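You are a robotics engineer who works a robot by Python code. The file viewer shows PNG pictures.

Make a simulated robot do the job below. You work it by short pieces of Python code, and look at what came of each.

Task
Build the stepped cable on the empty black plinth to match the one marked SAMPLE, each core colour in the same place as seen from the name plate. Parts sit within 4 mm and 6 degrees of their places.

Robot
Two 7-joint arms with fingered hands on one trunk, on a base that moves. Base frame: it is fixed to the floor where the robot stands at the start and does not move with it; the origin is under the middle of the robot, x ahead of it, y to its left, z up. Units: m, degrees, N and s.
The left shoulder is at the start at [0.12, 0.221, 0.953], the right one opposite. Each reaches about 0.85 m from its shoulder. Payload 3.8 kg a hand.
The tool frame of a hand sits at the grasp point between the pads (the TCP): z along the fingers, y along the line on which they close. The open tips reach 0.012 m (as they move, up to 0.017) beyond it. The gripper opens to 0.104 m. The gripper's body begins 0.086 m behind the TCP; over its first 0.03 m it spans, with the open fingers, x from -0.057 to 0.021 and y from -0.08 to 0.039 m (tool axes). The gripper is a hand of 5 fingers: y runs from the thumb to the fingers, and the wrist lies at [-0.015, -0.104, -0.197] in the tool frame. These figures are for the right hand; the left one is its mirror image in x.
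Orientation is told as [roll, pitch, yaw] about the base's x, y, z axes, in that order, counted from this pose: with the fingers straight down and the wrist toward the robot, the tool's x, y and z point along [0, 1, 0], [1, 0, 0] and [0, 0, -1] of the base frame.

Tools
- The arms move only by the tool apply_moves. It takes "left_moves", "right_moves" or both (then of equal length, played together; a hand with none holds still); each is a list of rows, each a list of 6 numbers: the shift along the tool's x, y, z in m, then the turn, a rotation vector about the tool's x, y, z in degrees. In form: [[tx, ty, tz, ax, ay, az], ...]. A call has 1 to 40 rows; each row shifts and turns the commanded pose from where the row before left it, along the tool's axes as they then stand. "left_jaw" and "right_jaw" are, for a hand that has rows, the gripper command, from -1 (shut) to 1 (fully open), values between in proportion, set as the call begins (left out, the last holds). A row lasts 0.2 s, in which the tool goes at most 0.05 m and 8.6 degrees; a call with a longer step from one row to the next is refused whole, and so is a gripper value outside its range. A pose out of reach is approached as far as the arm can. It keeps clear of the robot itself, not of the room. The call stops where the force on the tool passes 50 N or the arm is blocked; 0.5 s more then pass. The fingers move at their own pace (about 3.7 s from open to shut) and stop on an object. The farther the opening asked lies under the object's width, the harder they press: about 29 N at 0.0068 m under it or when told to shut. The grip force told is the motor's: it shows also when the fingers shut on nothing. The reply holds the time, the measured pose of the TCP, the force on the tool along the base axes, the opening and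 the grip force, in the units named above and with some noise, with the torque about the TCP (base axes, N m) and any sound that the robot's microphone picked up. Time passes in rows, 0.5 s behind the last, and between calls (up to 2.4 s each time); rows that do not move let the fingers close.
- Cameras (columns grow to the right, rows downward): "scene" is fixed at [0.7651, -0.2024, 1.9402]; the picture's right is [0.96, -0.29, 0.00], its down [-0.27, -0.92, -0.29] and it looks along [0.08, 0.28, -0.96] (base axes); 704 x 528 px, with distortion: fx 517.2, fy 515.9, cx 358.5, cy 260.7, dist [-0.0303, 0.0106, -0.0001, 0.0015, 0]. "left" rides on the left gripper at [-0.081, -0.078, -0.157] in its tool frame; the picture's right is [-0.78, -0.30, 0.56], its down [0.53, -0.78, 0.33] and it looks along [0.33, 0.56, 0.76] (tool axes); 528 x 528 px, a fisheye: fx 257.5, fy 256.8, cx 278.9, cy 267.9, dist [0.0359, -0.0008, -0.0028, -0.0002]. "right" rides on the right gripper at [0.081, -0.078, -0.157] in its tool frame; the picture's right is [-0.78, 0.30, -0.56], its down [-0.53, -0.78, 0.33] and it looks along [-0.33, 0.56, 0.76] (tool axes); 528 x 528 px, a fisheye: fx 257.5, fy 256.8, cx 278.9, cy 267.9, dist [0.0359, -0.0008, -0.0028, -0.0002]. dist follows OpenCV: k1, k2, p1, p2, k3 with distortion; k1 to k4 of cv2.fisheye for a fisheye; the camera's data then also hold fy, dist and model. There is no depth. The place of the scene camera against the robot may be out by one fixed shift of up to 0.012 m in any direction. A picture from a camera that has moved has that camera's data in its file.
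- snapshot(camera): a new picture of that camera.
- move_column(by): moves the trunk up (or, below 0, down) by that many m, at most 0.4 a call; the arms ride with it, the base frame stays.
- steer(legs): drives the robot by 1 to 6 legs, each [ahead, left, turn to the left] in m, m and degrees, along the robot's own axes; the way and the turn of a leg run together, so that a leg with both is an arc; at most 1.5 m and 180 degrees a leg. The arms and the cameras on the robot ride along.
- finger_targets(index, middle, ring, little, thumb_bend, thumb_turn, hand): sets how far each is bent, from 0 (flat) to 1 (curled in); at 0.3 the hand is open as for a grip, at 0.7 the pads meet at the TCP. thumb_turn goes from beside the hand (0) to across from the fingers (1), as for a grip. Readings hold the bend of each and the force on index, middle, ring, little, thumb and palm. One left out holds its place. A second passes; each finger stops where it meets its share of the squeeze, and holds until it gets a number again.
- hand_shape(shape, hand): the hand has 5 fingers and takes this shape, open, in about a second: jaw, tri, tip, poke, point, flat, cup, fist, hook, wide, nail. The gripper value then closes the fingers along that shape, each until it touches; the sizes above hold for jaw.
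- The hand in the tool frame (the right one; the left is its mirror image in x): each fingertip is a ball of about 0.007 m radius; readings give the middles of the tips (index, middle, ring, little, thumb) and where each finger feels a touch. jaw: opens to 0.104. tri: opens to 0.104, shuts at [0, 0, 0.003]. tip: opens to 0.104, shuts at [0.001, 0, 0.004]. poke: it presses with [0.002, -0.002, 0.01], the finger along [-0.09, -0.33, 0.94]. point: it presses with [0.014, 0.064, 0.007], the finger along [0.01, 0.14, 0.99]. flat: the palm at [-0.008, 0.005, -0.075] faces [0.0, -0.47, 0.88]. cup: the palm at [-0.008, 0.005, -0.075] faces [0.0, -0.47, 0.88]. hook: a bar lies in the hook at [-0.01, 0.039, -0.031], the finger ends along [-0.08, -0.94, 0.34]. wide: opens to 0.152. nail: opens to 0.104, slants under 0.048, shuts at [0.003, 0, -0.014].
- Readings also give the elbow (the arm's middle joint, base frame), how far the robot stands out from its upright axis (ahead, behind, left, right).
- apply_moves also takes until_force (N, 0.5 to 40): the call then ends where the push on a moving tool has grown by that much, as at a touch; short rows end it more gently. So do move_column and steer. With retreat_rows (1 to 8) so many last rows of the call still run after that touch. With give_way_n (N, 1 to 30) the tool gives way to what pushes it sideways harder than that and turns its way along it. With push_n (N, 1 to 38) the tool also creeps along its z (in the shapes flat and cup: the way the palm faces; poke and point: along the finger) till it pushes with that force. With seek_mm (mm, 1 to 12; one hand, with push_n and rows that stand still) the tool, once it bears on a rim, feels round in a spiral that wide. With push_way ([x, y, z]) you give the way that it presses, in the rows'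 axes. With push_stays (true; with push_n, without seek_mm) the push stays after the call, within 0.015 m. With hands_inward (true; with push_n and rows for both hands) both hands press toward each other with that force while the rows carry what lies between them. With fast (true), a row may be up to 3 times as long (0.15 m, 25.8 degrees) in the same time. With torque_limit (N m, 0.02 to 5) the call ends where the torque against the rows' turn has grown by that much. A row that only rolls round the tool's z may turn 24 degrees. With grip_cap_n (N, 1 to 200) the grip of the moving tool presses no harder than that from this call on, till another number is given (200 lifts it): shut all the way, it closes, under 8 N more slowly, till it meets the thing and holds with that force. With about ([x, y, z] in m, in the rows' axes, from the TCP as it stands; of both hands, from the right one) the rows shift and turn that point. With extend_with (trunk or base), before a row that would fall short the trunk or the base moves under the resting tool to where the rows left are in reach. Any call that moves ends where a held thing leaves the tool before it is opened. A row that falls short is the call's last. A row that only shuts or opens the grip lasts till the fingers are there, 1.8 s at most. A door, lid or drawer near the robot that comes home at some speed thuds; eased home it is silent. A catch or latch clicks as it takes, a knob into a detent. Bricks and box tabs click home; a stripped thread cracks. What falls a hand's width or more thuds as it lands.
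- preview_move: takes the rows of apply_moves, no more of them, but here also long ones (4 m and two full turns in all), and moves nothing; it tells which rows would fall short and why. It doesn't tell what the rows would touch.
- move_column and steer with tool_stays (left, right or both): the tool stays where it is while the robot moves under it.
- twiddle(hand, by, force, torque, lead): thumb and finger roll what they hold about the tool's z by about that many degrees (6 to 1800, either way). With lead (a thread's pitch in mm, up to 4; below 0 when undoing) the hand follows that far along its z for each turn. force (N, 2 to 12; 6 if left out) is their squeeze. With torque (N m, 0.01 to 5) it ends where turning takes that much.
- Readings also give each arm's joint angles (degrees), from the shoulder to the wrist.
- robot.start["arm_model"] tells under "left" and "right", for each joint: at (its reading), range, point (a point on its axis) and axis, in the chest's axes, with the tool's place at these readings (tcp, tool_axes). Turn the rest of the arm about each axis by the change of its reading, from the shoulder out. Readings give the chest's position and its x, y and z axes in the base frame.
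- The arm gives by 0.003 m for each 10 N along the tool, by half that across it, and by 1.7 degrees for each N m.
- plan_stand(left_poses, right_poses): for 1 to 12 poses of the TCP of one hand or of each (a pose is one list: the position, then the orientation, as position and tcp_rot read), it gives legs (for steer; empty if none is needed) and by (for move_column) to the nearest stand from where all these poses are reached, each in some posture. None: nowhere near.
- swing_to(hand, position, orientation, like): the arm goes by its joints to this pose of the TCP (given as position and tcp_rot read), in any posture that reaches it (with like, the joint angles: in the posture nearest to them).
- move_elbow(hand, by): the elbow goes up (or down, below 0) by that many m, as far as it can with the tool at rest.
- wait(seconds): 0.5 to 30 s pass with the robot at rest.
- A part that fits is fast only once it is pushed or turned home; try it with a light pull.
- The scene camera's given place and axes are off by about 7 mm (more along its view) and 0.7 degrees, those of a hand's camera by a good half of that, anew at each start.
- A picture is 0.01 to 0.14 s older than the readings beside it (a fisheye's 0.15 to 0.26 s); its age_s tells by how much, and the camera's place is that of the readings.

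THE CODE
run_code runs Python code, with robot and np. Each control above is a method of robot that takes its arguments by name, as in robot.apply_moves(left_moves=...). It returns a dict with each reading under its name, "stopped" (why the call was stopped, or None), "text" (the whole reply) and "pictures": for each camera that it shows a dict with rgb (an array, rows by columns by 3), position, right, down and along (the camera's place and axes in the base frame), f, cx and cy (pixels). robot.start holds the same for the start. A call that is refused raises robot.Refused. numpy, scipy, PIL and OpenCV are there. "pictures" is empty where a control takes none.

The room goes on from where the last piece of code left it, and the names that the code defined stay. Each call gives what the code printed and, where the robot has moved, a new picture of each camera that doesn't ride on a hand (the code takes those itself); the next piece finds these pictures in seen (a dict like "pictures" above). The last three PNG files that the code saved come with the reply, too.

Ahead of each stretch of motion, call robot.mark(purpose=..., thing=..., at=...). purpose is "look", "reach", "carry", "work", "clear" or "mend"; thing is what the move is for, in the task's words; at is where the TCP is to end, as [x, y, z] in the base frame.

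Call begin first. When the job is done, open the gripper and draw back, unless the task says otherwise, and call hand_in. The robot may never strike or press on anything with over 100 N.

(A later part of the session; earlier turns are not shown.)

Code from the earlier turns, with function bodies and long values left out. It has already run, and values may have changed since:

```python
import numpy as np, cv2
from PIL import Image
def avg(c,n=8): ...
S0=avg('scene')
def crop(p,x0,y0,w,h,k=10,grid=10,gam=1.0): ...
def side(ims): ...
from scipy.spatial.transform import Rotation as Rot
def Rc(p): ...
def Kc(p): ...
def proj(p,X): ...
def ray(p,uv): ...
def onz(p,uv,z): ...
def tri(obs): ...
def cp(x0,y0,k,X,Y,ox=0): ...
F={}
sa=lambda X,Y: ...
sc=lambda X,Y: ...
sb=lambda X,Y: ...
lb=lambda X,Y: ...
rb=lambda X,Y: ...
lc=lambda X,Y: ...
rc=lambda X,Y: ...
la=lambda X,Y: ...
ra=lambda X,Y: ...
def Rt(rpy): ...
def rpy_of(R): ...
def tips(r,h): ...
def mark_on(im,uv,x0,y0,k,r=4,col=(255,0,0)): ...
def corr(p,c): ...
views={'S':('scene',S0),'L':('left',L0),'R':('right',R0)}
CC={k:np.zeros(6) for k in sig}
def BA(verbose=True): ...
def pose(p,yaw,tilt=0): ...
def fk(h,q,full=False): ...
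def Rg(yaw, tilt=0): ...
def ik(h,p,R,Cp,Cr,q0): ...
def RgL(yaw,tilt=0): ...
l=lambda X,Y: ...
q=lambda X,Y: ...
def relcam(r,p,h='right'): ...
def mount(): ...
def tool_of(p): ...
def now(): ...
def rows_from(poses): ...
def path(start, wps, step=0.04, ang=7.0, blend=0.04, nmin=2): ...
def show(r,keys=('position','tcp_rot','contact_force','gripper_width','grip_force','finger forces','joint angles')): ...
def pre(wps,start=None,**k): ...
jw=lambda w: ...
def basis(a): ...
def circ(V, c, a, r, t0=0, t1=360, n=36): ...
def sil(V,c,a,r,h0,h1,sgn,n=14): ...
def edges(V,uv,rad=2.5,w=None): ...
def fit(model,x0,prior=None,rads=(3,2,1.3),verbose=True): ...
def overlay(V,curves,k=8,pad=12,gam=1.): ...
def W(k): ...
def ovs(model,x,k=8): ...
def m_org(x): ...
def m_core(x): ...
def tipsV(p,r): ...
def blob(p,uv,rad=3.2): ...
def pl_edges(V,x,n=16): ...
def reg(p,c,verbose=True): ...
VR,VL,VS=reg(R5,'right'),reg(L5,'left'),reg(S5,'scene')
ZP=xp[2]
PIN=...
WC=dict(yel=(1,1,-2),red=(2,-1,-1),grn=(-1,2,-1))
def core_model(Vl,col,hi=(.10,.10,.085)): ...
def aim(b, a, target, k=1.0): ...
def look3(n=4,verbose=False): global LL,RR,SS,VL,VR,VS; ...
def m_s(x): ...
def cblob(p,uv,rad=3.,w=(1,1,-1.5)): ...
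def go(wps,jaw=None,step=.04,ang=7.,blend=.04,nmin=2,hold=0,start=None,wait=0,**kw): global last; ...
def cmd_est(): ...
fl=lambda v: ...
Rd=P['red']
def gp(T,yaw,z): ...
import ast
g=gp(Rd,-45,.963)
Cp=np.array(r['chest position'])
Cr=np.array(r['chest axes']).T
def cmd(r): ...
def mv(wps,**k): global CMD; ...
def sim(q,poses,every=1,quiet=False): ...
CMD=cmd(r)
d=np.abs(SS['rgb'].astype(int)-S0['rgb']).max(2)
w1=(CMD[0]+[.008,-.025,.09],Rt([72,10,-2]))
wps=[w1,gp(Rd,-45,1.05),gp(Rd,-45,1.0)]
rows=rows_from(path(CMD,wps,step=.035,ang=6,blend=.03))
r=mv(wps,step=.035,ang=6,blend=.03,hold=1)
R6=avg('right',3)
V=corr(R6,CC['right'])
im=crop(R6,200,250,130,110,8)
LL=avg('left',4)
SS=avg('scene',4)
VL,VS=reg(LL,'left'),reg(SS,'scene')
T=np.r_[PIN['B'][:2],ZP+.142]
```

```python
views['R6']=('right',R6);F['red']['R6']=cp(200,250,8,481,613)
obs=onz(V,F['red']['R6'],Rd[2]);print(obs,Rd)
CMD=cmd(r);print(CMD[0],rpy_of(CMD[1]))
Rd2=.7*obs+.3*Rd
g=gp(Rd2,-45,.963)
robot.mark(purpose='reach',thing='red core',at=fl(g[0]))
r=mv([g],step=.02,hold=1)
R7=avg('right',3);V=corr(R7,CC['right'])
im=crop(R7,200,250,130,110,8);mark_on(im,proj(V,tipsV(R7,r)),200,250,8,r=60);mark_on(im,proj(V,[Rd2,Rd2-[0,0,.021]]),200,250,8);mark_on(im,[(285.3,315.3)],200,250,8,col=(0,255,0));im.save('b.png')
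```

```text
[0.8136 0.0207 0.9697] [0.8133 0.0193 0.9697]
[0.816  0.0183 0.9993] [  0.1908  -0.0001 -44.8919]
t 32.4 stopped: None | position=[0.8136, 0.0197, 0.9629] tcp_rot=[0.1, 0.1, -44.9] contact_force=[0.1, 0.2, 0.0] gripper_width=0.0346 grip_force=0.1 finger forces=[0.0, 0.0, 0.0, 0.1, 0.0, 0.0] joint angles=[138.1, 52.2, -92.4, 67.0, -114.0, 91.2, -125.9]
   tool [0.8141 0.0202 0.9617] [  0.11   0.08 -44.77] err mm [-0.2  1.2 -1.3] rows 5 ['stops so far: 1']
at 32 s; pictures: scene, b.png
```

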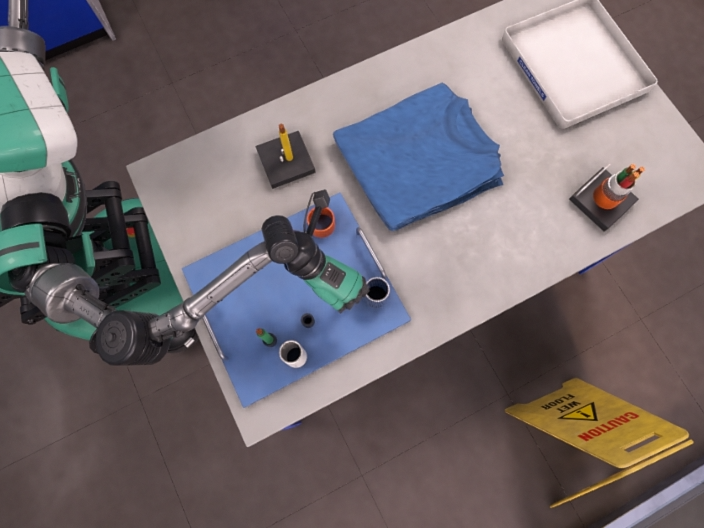

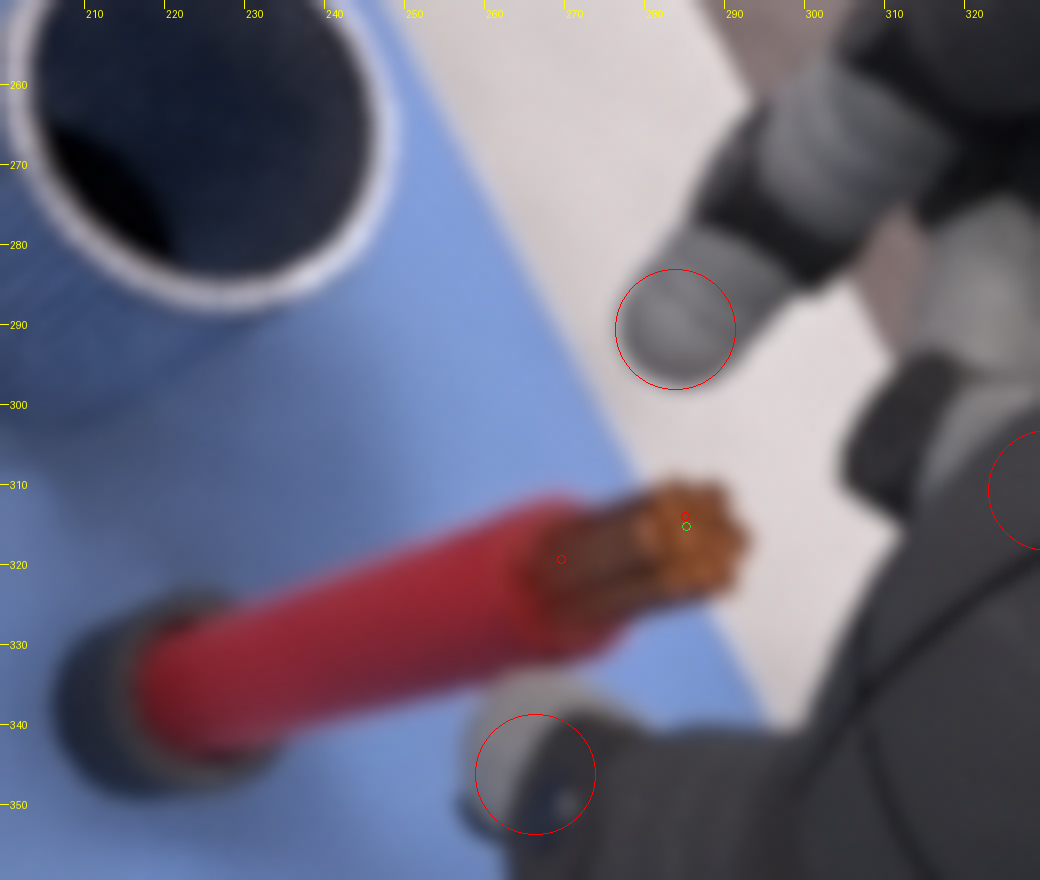

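```python
r=robot.apply_moves(right_moves=[[0]*6],right_jaw=-1);show(r);print(r['right_fingertips'],r.get('right_touch'))
C=PIN['C']
wps=[gp(Rd2,-45,1.04),gp(C+[-.03,-.06,0],-54,1.03),gp(C+[-.006,-.002,0],-56,1.015)]
rows=rows_from(path(CMD,wps,step=.035,blend=.04));print(robot.preview_move(right_moves=rows)['text'])
sim(r['right_joint angles'],path(CMD,wps,step=.035,blend=.04),2);
```

```text
t 34.5 stopped: None | position=[0.8138, 0.0197, 0.9626] tcp_rot=[0.1, 0.1, -44.8] contact_force=[-0.9, 0.0, 0.2] gripper_width=0.0074 grip_force=12.5 finger forces=[9.8, 0.0, 0.0, 0.0, 9.3, 0.0] joint angles=[138.1, 52.2, -92.4, 67.0, -114.0, 91.2, -125.9]
[[0.0007, 0.01, 0.0041], [-0.0083, -0.0039, -0.0532], [-0.0248, -0.0066, -0.0618], [-0.0356, -0.0075, -0.0671], [-0.0003, -0.0106, 0.0016]] [[0.0002, 0.0055, 0.0039], None, None, None, [-0.0008, -0.0055, 0.0029]]
every row is in reach
right fingertips at the last pose, as now bent (base frame): [[0.772, 0.375, 1.01], [0.757, 0.382, 1.067], [0.741, 0.375, 1.075], [0.732, 0.37, 1.081], [0.76, 0.392, 1.012]]
0 [0.814 0.019 0.963] [  0.   0. -45.] [ 138.   52.  -93.   67. -114.   91. -126.] elb [0.43  0.027 1.035] wr [0.753 0.059 1.116]
2 [0.814 0.019 0.994] [  0.   0. -45.] [ 141.   49.  -92.   62. -114.   93. -129.] elb [0.436 0.039 1.049] wr [0.753 0.059 1.148]
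4 [0.809 0.041 1.037] [  0.   0. -46.] [ 144.   44.  -91.   57. -114.   98. -130.] elb [0.444 0.058 1.07 ] wr [0.749 0.081 1.19 ]
6 [0.795 0.102 1.037] [  0.   0. -47.] [ 145.   43.  -91.   67. -113.  104. -119.] elb [0.446 0.063 1.074] wr [0.735 0.145 1.191]
8 [0.78  0.166 1.035] [  0.   0. -49.] [ 145.   39.  -90.   73. -111.  109. -108.] elb [0.455 0.078 1.079] wr [0.722 0.21  1.188]
10 [0.765 0.23  1.033] [  0.   0. -51.] [ 145.   33.  -89.   76. -108.  114.  -99.] elb [0.468 0.103 1.087] wr [0.708 0.276 1.186]
12 [0.75  0.294 1.031] [  0.   0. -53.] [ 144.   26.  -87.   76. -106.  118.  -90.] elb [0.481 0.138 1.095] wr [0.695 0.342 1.184]
14 [0.754 0.355 1.022] [  0.   0. -55.] [ 143.   15.  -88.   68. -105.  119.  -85.] elb [0.496 0.19  1.097] wr [0.701 0.405 1.176]
16 [0.766 0.383 1.015] [  0.   0. -56.] [ 142.    9.  -88.   61. -106.  118.  -84.] elb [0.501 0.223 1.095] wr [0.714 0.434 1.168]
at 34 s; pictures: scene
```

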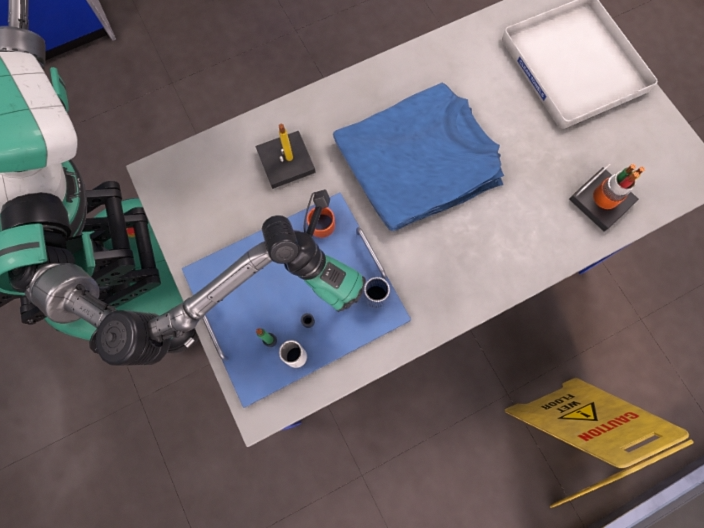

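```python
wps=[gp(Rd2,-45,1.04),gp(C+[-.025,-.06,0],-46,1.025),gp(C+[-.006,-.002,0],-50,1.012)]
print(robot.preview_move(right_moves=rows_from(path(CMD,wps,step=.035,blend=.04)))['text'])
robot.mark(purpose='carry',thing='red core',at=fl(np.r_[C[:2],.978]))
r=mv(wps,step=.035,blend=.04,hold=3);print(r['right_mean force'],r['right_fingertips'])
look3(verbose=True);tp,tR=tool_of(RR)
m=core_model([VR,VL,VS],'red')
xc=fit(m,[*(tp+tR@[.001,-.003,.133]),0,0,.0084,.0084,.0084],rads=(4,3,2,1.3));ovs(m,xc,8).save('a.png')
print('bottom - pin',(xc[:3]-C)*1000,'tilt',np.degrees(xc[3:5]),'in tool',tR.T@(xc[:3]-tp))
for Vl in ([VR,VL],[VR,VS],[VL,VS]):
    x=fit(core_model(Vl,'red',(.1,.085)),xc[:7],verbose=False);print((x[:3]-C)*1000,np.degrees(x[3:5]))
crop(RR,150,270,170,130,6,gam=.8).save('b.png')
```

```text
every row is in reach
right fingertips at the last pose, as now bent (base frame): [[0.773, 0.376, 1.007], [0.757, 0.381, 1.064], [0.742, 0.372, 1.072], [0.733, 0.366, 1.078], [0.759, 0.391, 1.009]]
t 38.4 stopped: None | position=[0.7649, 0.3843, 1.0118] tcp_rot=[-0.1, 0.2, -50.1] contact_force=[0.8, -0.6, -0.5] gripper_width=0.0077 grip_force=15.3 finger forces=[13.0, 0.0, 0.0, 0.1, 12.0, 0.0] joint angles=[148.2, 11.6, -97.9, 65.3, -96.1, 110.1, -86.2]
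   tool [0.7661 0.3843 1.01  ] [ -0.06   0.26 -50.16] err mm [-0.1  0.9 -2. ] rows 19 ['stops so far: 1']
[0.02, 0.23, -1.4] [[0.0012, 0.0088, 0.0035], [-0.0075, -0.001, -0.0591], [-0.0254, -0.0039, -0.0655], [-0.037, -0.0056, -0.0707], [0.002, -0.0099, 0.002]]
fit [-0.0013  0.0001 -0.0008  0.0002 -0.0013 -0.0002] med res 0.11 n 96
fit [-0.0001  0.0006  0.     -0.0009 -0.0029  0.0036] med res 0.09 n 97
fit [ 0.0001 -0.     -0.0003 -0.0002 -0.      0.0001] med res 0.09 n 95
fit [ 0.7623  0.3919  0.8781  0.0264 -0.0621  0.0085  0.0082  0.0084] med res 0.2 n 179
bottom - pin [-9.2136  5.1378 18.1883] tilt [ 1.5111 -3.5602] in tool [ 0.0021 -0.0077  0.1319]
[-9.0618  5.4498 18.7924] [ 1.4877 -3.957 ]
[-9.2566  5.071  17.46  ] [  0.7808 -14.0748]
[-9.3221  4.807  18.4444] [ 1.012  -2.7131]
at 38 s; pictures: scene, a.png, b.png
```

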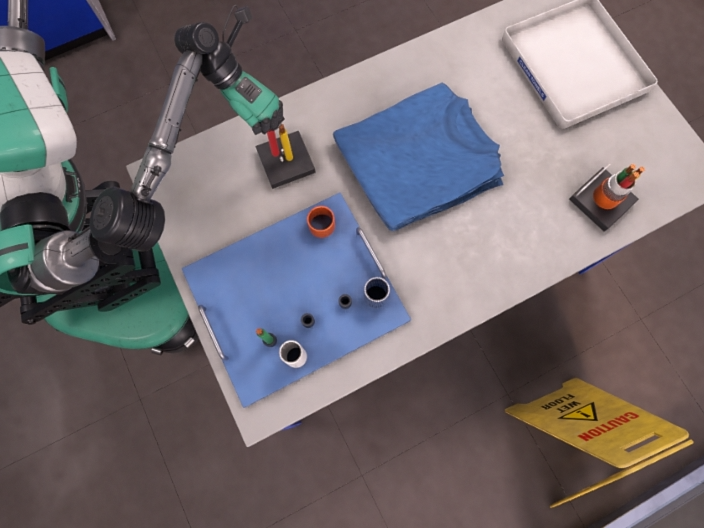

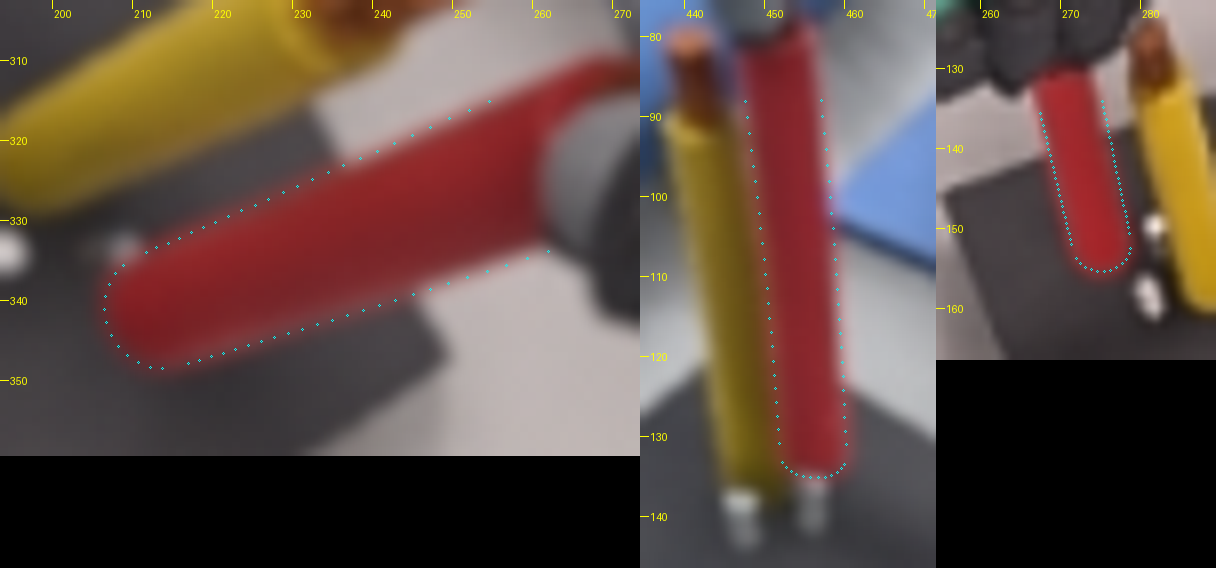

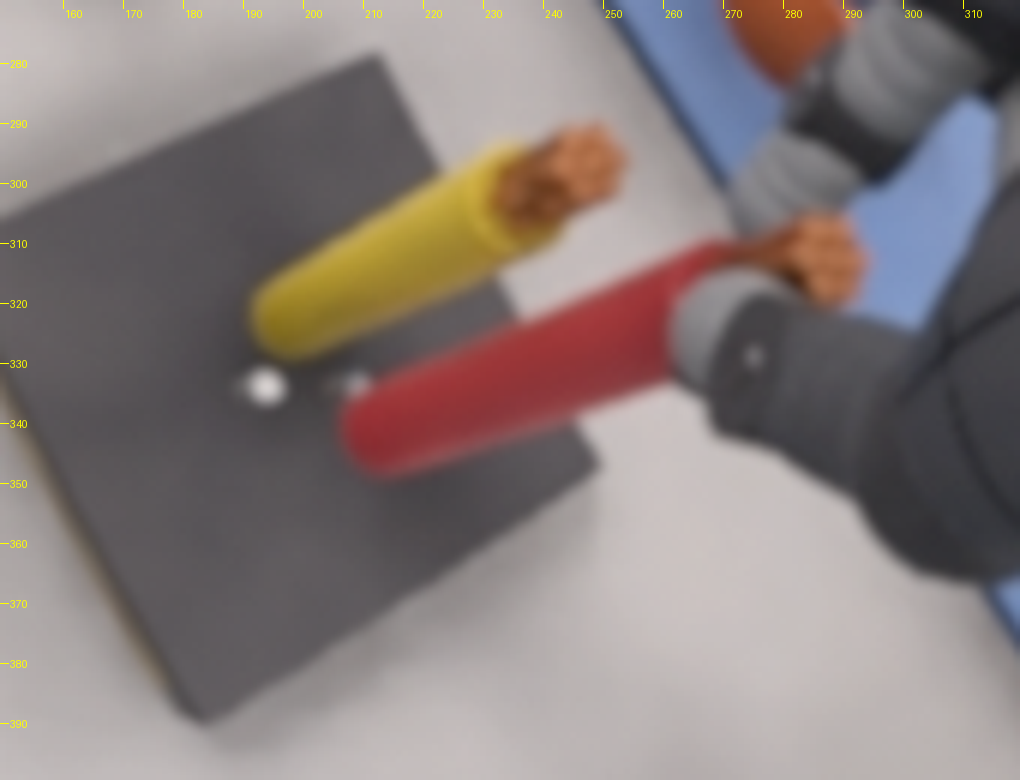

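```python
w=aim(xc[:3],np.radians([1.5,-3.1]),C+[-.0003,0,.008]);print(w[0],rpy_of(w[1]))
t=robot.preview_move(right_moves=rows_from(path(CMD,[w,(w[0]-[0,0,.026],w[1])],step=.01)))['text'];print(t)
assert t.startswith('every row')
r=mv([w],step=.012,ang=3,hold=2)
def meas(col,pin,z,**k):
    global xc,tp,tR
    look3();tp,tR=tool_of(RR)
    m=core_model([VR,VL,VS],col)
    xc=fit(m,[*(pin+[0,0,z]),0,0,.0084,.0084,.0084],**k);ovs(m,xc,8).save('a.png')
    print('bottom - pin',(xc[:3]-pin)*1000,'tilt',np.degrees(xc[3:5]),'in tool',tR.T@(xc[:3]-tp))
    for Vl in ([VR,VL],[VR,VS],[VL,VS]):
        x=fit(core_model(Vl,col,(.1,.085)),xc[:7],verbose=False);print((x[:3]-pin)*1000,np.degrees(x[3:5]))
meas('red',C,.008);print(r['right_mean force'])
```

```text
[0.7717 0.3855 1.0021] [ -0.843   -3.3328 -49.9755]
every row is in reach
right fingertips at the last pose, as now bent (base frame): [[0.778, 0.379, 0.971], [0.762, 0.385, 1.034], [0.748, 0.376, 1.04], [0.737, 0.37, 1.045], [0.766, 0.394, 0.972]]
t 40.1 stopped: None | position=[0.7703, 0.3844, 1.0005] tcp_rot=[-0.9, -3.4, -50.0] contact_force=[-1.0, -0.3, -0.8] gripper_width=0.0077 grip_force=15.6 finger forces=[12.9, 0.1, 0.0, 0.0, 12.0, 0.0] joint angles=[147.9, 10.6, -99.7, 66.6, -98.5, 109.5, -85.2]
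   tool [0.7701 0.3845 1.0004] [ -0.95  -3.34 -50.07] err mm [-1.6 -1.1 -1.8] rows 5 ['stops so far: 1']
fit [ 0.771   0.3863  0.8675  0.0058 -0.0044  0.0075  0.0079  0.0079] med res 0.33 n 177
bottom - pin [-0.5052 -0.5122  7.651 ] tilt [ 0.3298 -0.2544] in tool [ 0.004  -0.0085  0.1325]
[-0.1501 -0.0749  8.1781] [ 0.1944 -0.8364]
[-0.3817 -0.1971  4.3551] [ -1.3345 -23.6865]
[-0.7607 -1.1155  8.6071] [-0.8009  1.4475]
[0.2, 0.13, -1.48]
at 40 s; pictures: scene, a.png
```

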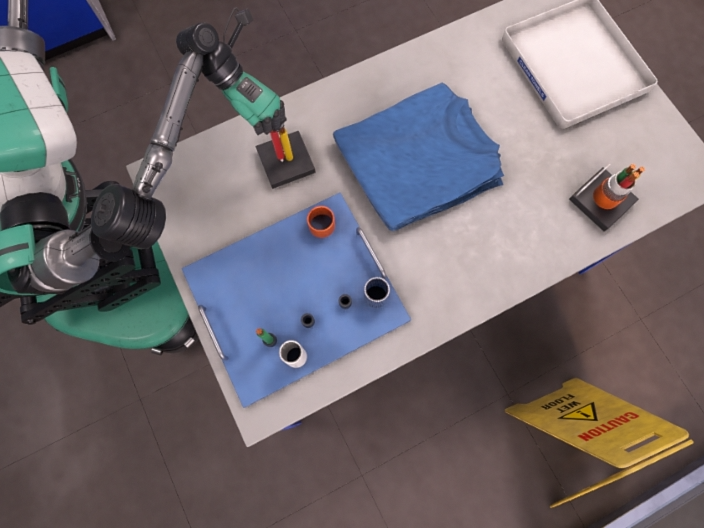

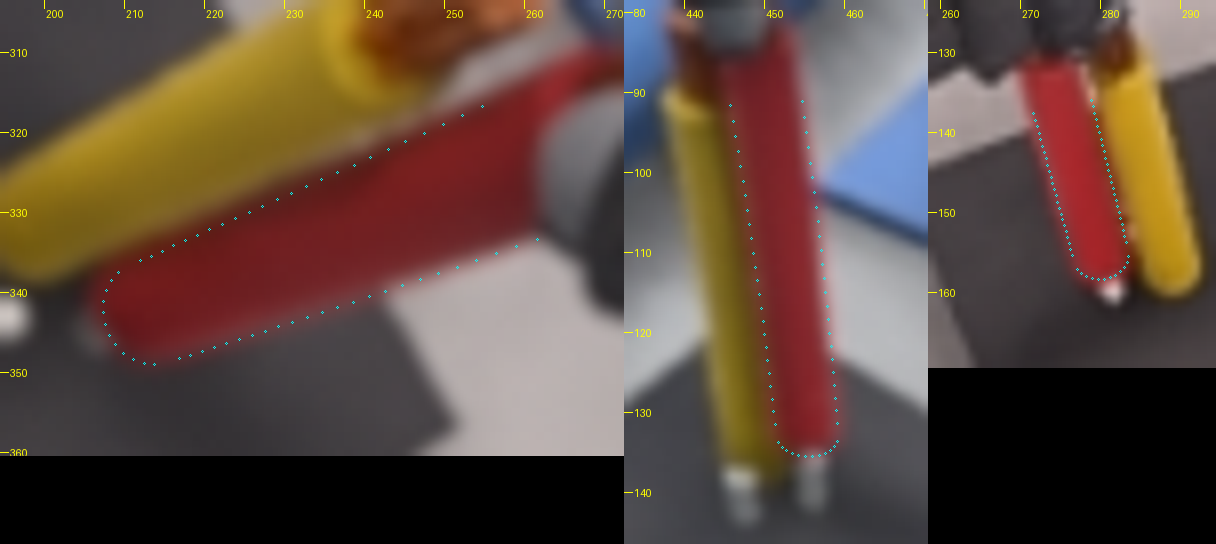

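```python
z0=tp[2]
r=mv([(CMD[0]+[0,.0003,-.027],CMD[1])],step=.005,until_force=5)
meas('red',C,-.0145,rads=(2,1.3));print('travel',z0-tp[2],r['right_touch'])
```

```text
t 41.0 stopped: stopped in row 3 (right hand): the held thing left the tool; the commanded pose is now the measured one | position=[0.7715, 0.386, 0.9943] tcp_rot=[-0.9, -3.4, -50.1] contact_force=[-0.9, -0.6, 0.8] gripper_width=0.0023 grip_force=0.2 finger forces=[0.0, 0.1, 0.0, 0.0, 0.0, 0.1] joint angles=[147.3, 10.7, -99.9, 67.2, -98.7, 109.1, -84.5]
   tool [0.7708 0.3867 0.9934] [ -0.79  -3.36 -50.04] err mm [-0.9  0.8 18.3] rows 8 ['stops so far: 1']
fit [ 0.7739  0.3811  0.8586  0.0026 -0.0033  0.0073  0.0077  0.0067] med res 0.23 n 93
bottom - pin [ 2.3544 -5.7042 -1.2602] tilt [ 0.1486 -0.1897] in tool [ 0.0007 -0.0015  0.1351]
[ 1.9265 -7.7623 -6.7117] [0.3283 1.1855]
[ 3.1825 -3.538  -5.8593] [-0.0545 22.9487]
[ 2.7365 -6.8852  1.5447] [-0.3993  0.3023]
Traceback (most recent call last):
  File "code36", line 4, in <module>
    meas('red',C,-.0145,rads=(2,1.3));print('travel',z0-tp[2],r['right_touch'])
                                                              ~^^^^^^^^^^^^^^^
KeyError: 'right_touch'
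at 42 s; pictures: scene, a.png
```

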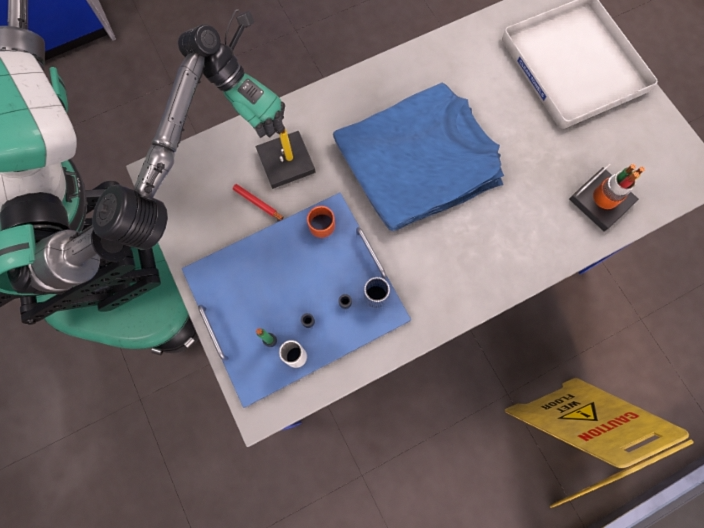

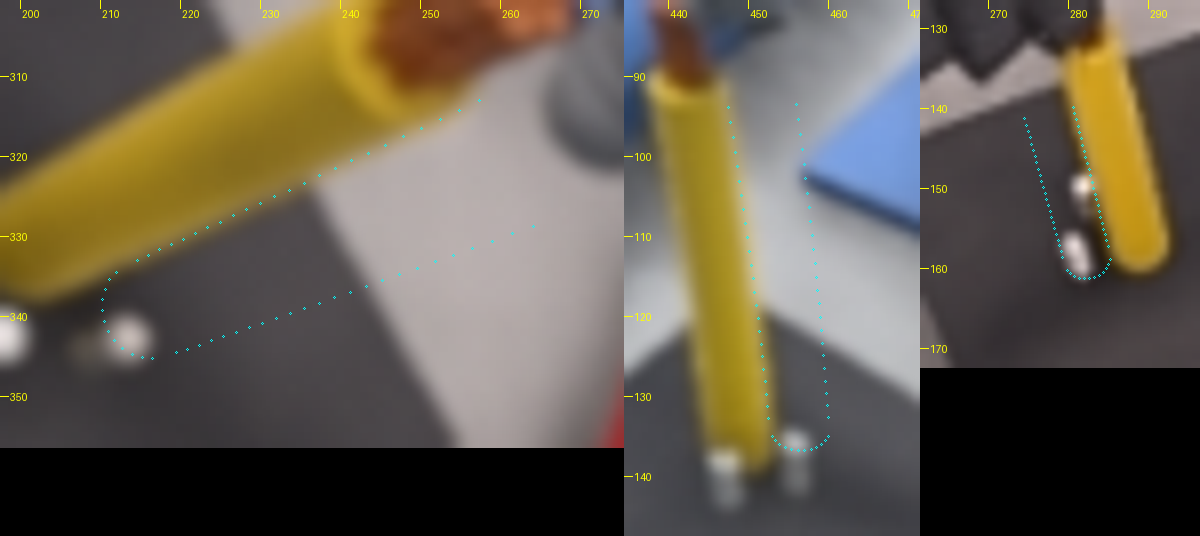

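```python
print(r['text'])
look3()
Image.fromarray(RR['rgb']).resize((1056,1056),Image.LANCZOS).save('a.png')
side([crop(SS,220,165,80,70,10),crop(LL,400,60,128,170,5)]).save('b.png')
```

```text
clock: 41.0
left_position: [0.5368, 0.7451, 1.1049]
left_tcp_rot: [0.1, 0.2, -0.1]
left_contact_force: [-0.4, -0.2, 0.5]
left_ft_torque: [0.03, 0.03, 0.03]
left_gripper_width: 0.1036
left_grip_force: 0.0
left_shape: jaw
left_bend: [0.3, 0.3, 0.3, 0.3, 0.3, 0.97]
left_finger forces: [0.0, 0.0, 0.0, 0.0, 0.0, 0.0]
left_fingertips: [[-0.0056, 0.0582, 0.003], [0.0111, 0.0592, 0.0043], [0.0279, 0.0598, 0.0], [0.0434, 0.058, -0.0194], [-0.0001, -0.0582, 0.0016]]
left_joint angles: [154.4, 68.9, -66.3, 110.0, 101.8, -115.3, 44.2]
left_elbow: [0.3353, 0.9428, 1.0479]
right_position: [0.7715, 0.386, 0.9943]
right_tcp_rot: [-0.9, -3.4, -50.1]
right_contact_force: [-0.9, -0.6, 0.8]
right_ft_torque: [-0.02, 0.04, -0.01]
right_gripper_width: 0.0023
right_grip_force: 0.2
right_shape: tip
right_bend: [0.72, 0.95, 0.97, 0.98, 0.72, 1.0]
right_finger forces: [0.0, 0.1, 0.0, 0.0, 0.0, 0.1]
right_fingertips: [[0.0028, 0.0011, 0.0022], [-0.0087, -0.0041, -0.0498], [-0.0252, -0.0069, -0.0578], [-0.0364, -0.008, -0.0646], [-0.0072, -0.0008, 0.0004]]
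right_joint angles: [147.3, 10.7, -99.9, 67.2, -98.7, 109.1, -84.5]
right_elbow: [0.4878, 0.2165, 1.1112]
right joints allow a turn about the tool's z of: [30.0, -90.0]
trunk travel left (down, up): [-0.062, 0.395]
robot x, y, heading: [0.1218, 0.4628, 0.1]
stands out: [0.687, 0.366, 0.556, 0.323]
chest position: [0.2092, 0.4605, 0.9682]
chest axes: [[0.9194, 0.0001, -0.3934], [-0.0001, 1.0, 0.0], [0.3934, 0.0, 0.9194]]
stops so far: 1
stopped in row 3 (right hand): the held thing left the tool; the commanded pose is now the measured one
at 42 s; pictures: a.png, b.png
```

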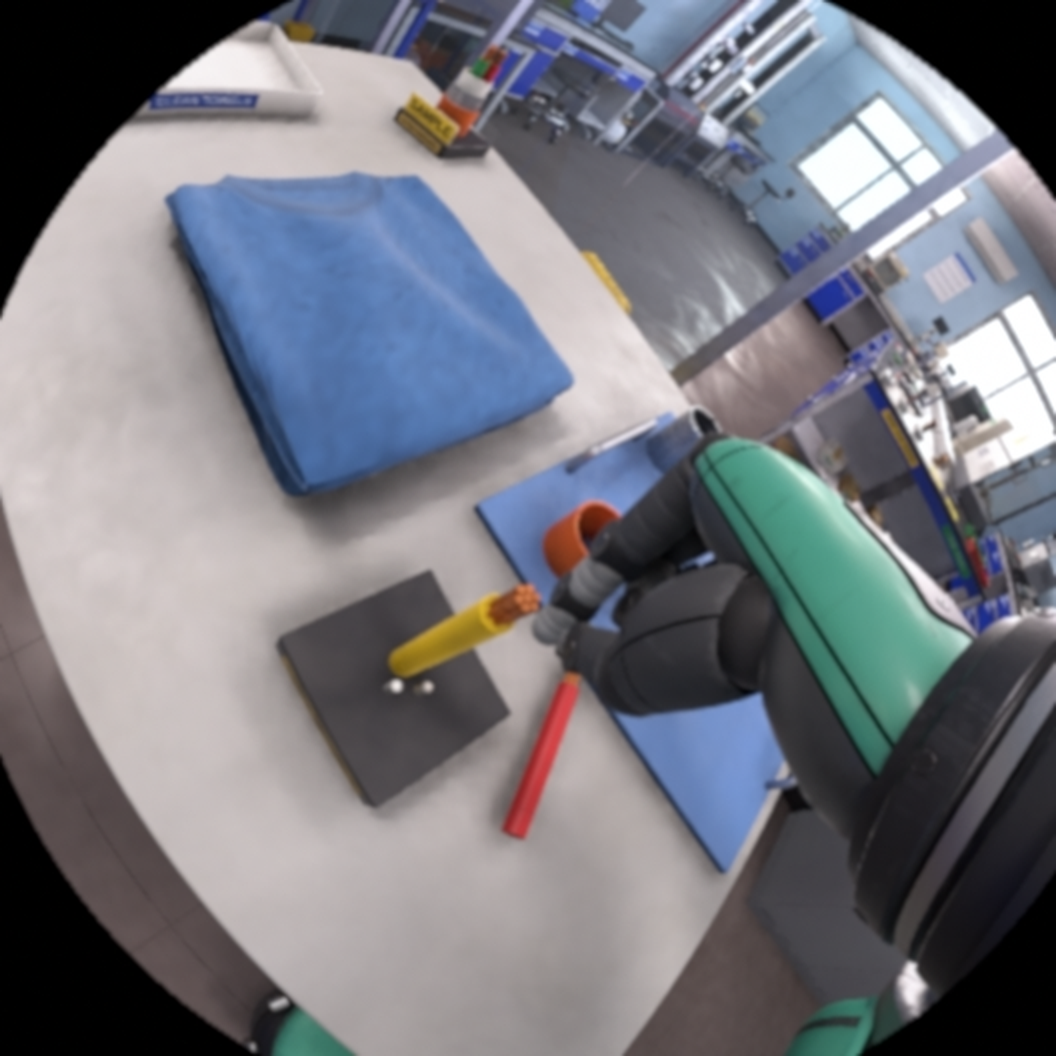

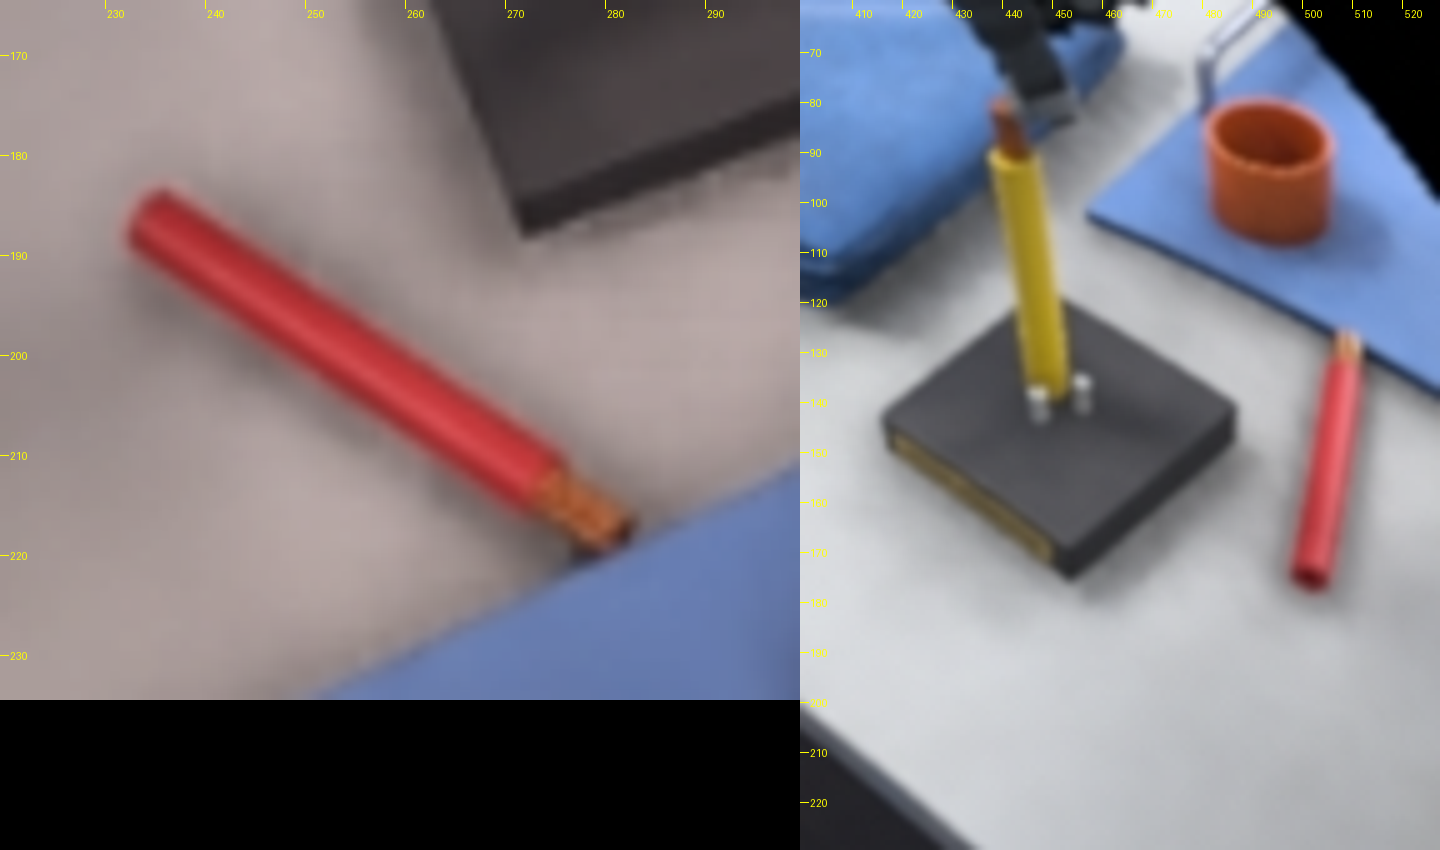

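```python
Cp=np.array(r['chest position']);Cr=np.array(r['chest axes']).T
ZT=.822
eb,e=tri([(VS,cp(220,165,10,143,212)),(VL,cp(400,60,5,1309,578,800)),(VR,(256.3,415.5))]);print(eb,e)
et,e=tri([(VS,cp(220,165,10,622,535)),(VL,cp(400,60,5,1349,338,800))]);print(et,e,np.linalg.norm(et-eb))
def m_ly(x):
    b=x[:3];a=np.array([np.cos(x[3]),np.sin(x[3]),0]);o=[]
    for V in (VR,VL,VS):o+=[(V,sil(V,b,a,x[4],.006,.112,s,20),WC['red']) for s in(1,-1)]
    return o
a0=np.arctan2(*(et-eb)[1::-1])
xl=fit(m_ly,[*eb[:2],ZT+.0085,a0,.0085],prior=lambda x:(x[:2]-eb[:2])@[np.cos(a0),np.sin(a0)]*1000);ovs(m_ly,xl,6).save('a.png');print(np.degrees(xl[3]))
ax=np.array([np.cos(xl[3]),np.sin(xl[3]),0]);G=xl[:3]+ax*.095;G[2]=ZT+.0115;yw=np.degrees(xl[3])+90
ql=r['left_joint angles'];qr=r['right_joint angles']
print('LEFT')
for t in (-20,0,15):
    q,e,el=ik('left',G,RgL(yw,t),Cp,Cr,ql);print('pick',t,np.round(q),round(e,1),np.round(el,2))
    for y in (50,65,80,95):
        q2,e,el=ik('left',[*C[:2],.94],RgL(y,t+90),Cp,Cr,q);print('   place',y,np.round(q2),round(e,1),np.round(el,2))
print('RIGHT')
for t in (0,15,30):
    q,e,el=ik('right',G,Rg(yw,t),Cp,Cr,qr);print('pick',t,np.round(q),round(e,1),np.round(el,2))
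    for y in (50,65,95,125):
        q2,e,el=ik('right',[*C[:2],.94],Rg(y,t-90),Cp,Cr,q);print('   place',y,np.round(q2),round(e,1),np.round(el,2))
for t in (0,-20,-40):print(t,robot.plan_stand(right_poses=[fl(np.r_[G,rpy_of(Rg(yw-180,t))])])['text'])
```

```text
[0.6543 0.3653 0.8276] [array([ 2.8, -1.5]), array([2.6, 1.4]), array([0.6, 1.6])]
[0.7343 0.2515 0.829 ] [array([ 0.3, -0.2]), array([0.3, 0.2])] 0.13911991086806988
fit [ 0.6566  0.367   0.8299 -0.9602  0.008 ] med res 0.1 n 62
-55.0156129833675
LEFT
pick -20 [ 124.  -23.  -90.   48.   66. -110.   91.] 40.8 [0.5  0.54 1.  ]
   place 50 [ 85.  10. -58. 110.  -5. -94. 135.] 0.0 [0.51 0.71 0.83]
   place 65 [  73.   -9.  -50.  102.  -33. -101.  125.] 0.0 [0.48 0.61 0.78]
   place 80 [  76.  -18.  -51.   88.  -45. -110.  131.] 0.0 [0.47 0.57 0.8 ]
   place 95 [  80.  -23.  -51.   75.  -51. -115.  139.] 14.3 [0.47 0.55 0.83]
pick 0 [ 130.  -21.  -96.   53.   74. -101.  105.] 0.0 [0.5  0.55 1.02]
   place 50 [ 75.  13. -61. 112. -26. -80. 152.] 0.0 [0.48 0.72 0.79]
   place 65 [ 70.  -1. -58. 103. -43. -90. 147.] 0.0 [0.47 0.65 0.76]
   place 80 [  79.   -8.  -64.   90.  -46. -106.  154.] 0.0 [0.49 0.62 0.8 ]
   place 95 [  75.  -23.  -55.   72.  -65. -109.  153.] 0.0 [0.46 0.55 0.8 ]
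pick 15 [129.  -9. -94.  75.  67. -94. 123.] 0.0 [0.52 0.61 1.03]
   place 50 [ 58.   5. -52. 108. -51. -62. 159.] 0.0 [0.43 0.69 0.72]
   place 65 [ 60.  -3. -56.  99. -63. -77. 161.] 0.0 [0.43 0.64 0.73]
   place 80 [ 69. -10. -61.  86. -67. -94. 164.] 0.0 [0.46 0.61 0.76]
   place 95 [  72.  -21.  -58.   68.  -75. -104.  166.] 0.0 [0.45 0.55 0.79]
RIGHT
pick 0 [ 113.   63.  -77.  112.  -95.   66. -164.] 0.0 [ 0.4  -0.01  0.96]
   place 50 [ 149.   23. -123.  120. -159.   85. -151.] 0.0 [0.48 0.15 1.1 ]
   place 65 [ 170.   17. -143.  126. -164.   64. -129.] 7.8 [0.42 0.17 1.18]
   place 95 [ 151.   57. -121.  124. -164.   19. -172.] 36.6 [0.4  0.01 1.05]
   place 125 [ 148.   56. -125.  103. -164.  -32. -172.] 49.8 [0.4  0.01 1.04]
pick 15 [  97.   62.  -60.  104.  -84.   69. -170.] 0.0 [ 0.41 -0.01  0.92]
   place 50 [ 137.   32. -104.  118. -152.   82. -163.] 0.0 [0.49 0.11 1.05]
   place 65 [ 143.   42. -111.  124. -154.   62. -164.] 0.0 [0.45 0.06 1.06]
   place 95 [ 154.   56. -126.  122. -157.   14. -172.] 0.0 [0.39 0.01 1.06]
   place 125 [ 154.   53. -132.  101. -164.  -35. -172.] 3.9 [0.41 0.02 1.06]
pick 30 [  79.   54.  -37.   97.  -81.   78. -172.] 0.0 [0.41 0.01 0.87]
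   place 50 [ 134.   35.  -95.  114. -137.   78. -166.] 0.0 [0.49 0.1  1.04]
   place 65 [ 144.   44. -105.  119. -132.   57. -172.] 0.0 [0.45 0.06 1.06]
   place 95 [ 170.   44. -142.  117. -135.    4. -172.] 14.7 [0.39 0.05 1.13]
   place 125 [ 164.   41. -143.   95. -164.  -43. -157.] 0.0 [0.41 0.06 1.12]
0 legs: [[0.075, 0.225, 0.0]]
by: 0.0
-20 legs: [[0.15, 0.3, 0.0]]
by: 0.0
-40 legs: [[0.3, 0.375, 0.0]]
by: 0.0
at 42 s; pictures: scene, a.png
```

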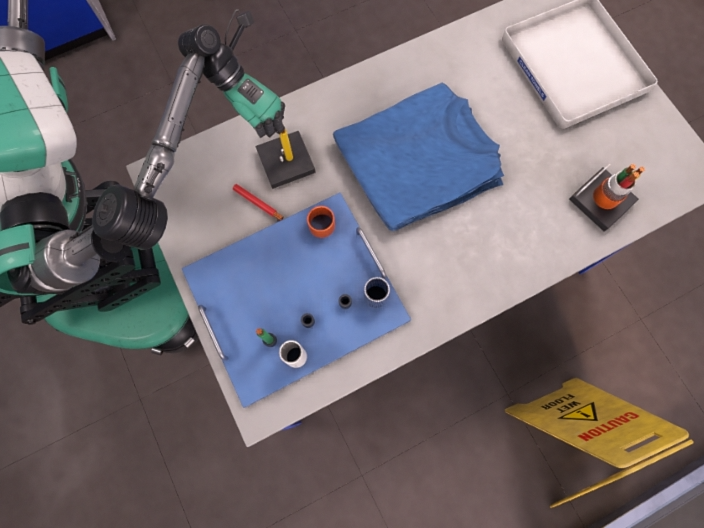

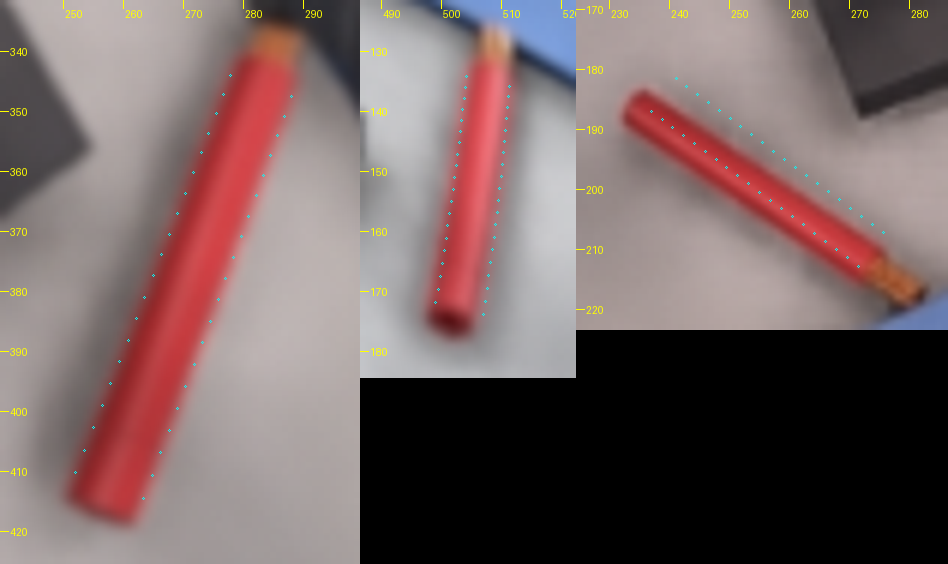

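```python
look3();print(RR['age_s'],LL['age_s'],SS['age_s'])
side([crop(SS,200,165,100,90,6),crop(LL,450,100,78,120,5),crop(RR,230,310,130,140,4)]).save('b.png')
```

```text
0.186 0.203 0.019
at 42 s; pictures: b.png
```

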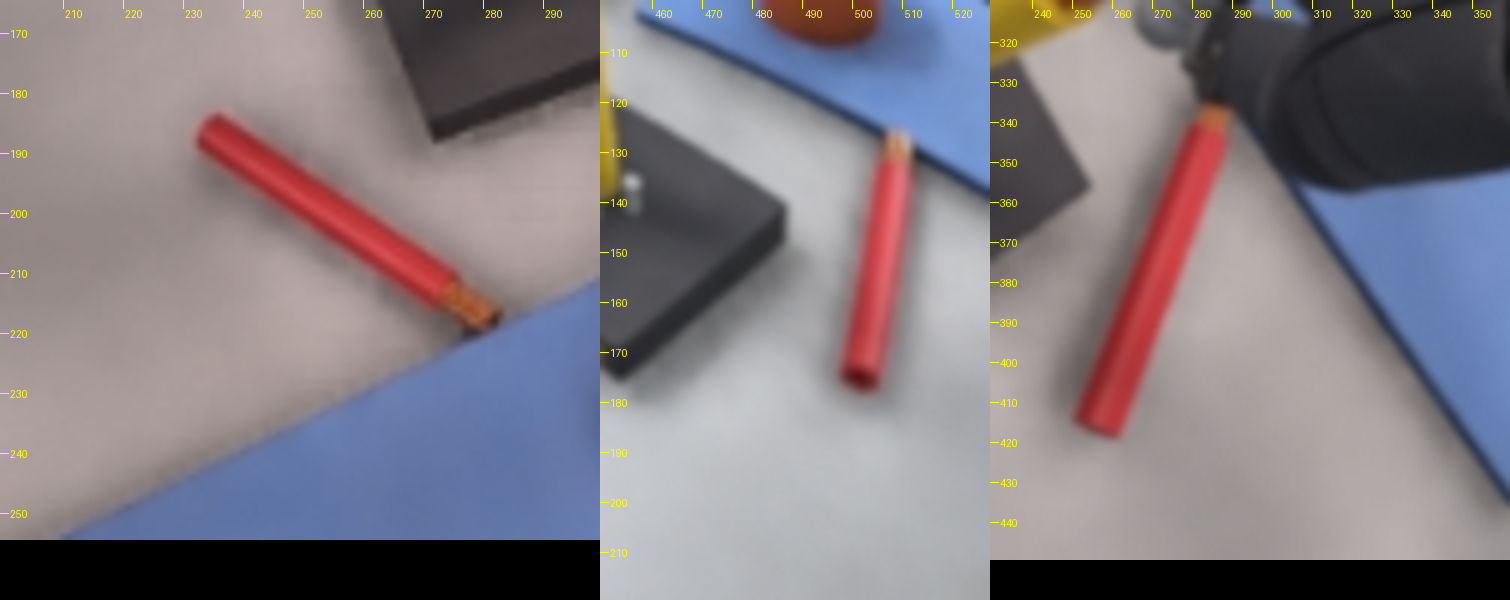

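```python
robot.mark(purpose='mend',thing='red core',at=fl(now()[0]))
r=robot.wait(seconds=1.5);show(r)
look3()
side([crop(SS,200,165,100,90,6),crop(LL,450,100,78,120,5),crop(RR,230,310,130,140,4)]).save('b.png')
```

```text
t 43.1 stopped: None | position=[0.7714, 0.3862, 0.9945] tcp_rot=[-0.9, -3.3, -50.0] contact_force=[0.8, -1.5, 0.3] gripper_width=0.0 grip_force=3.0 finger forces=[0.1, 0.0, 0.1, 0.0, 0.1, 0.0] joint angles=[147.3, 10.7, -99.9, 67.2, -98.6, 109.1, -84.5]
at 43 s; pictures: scene, b.png
```

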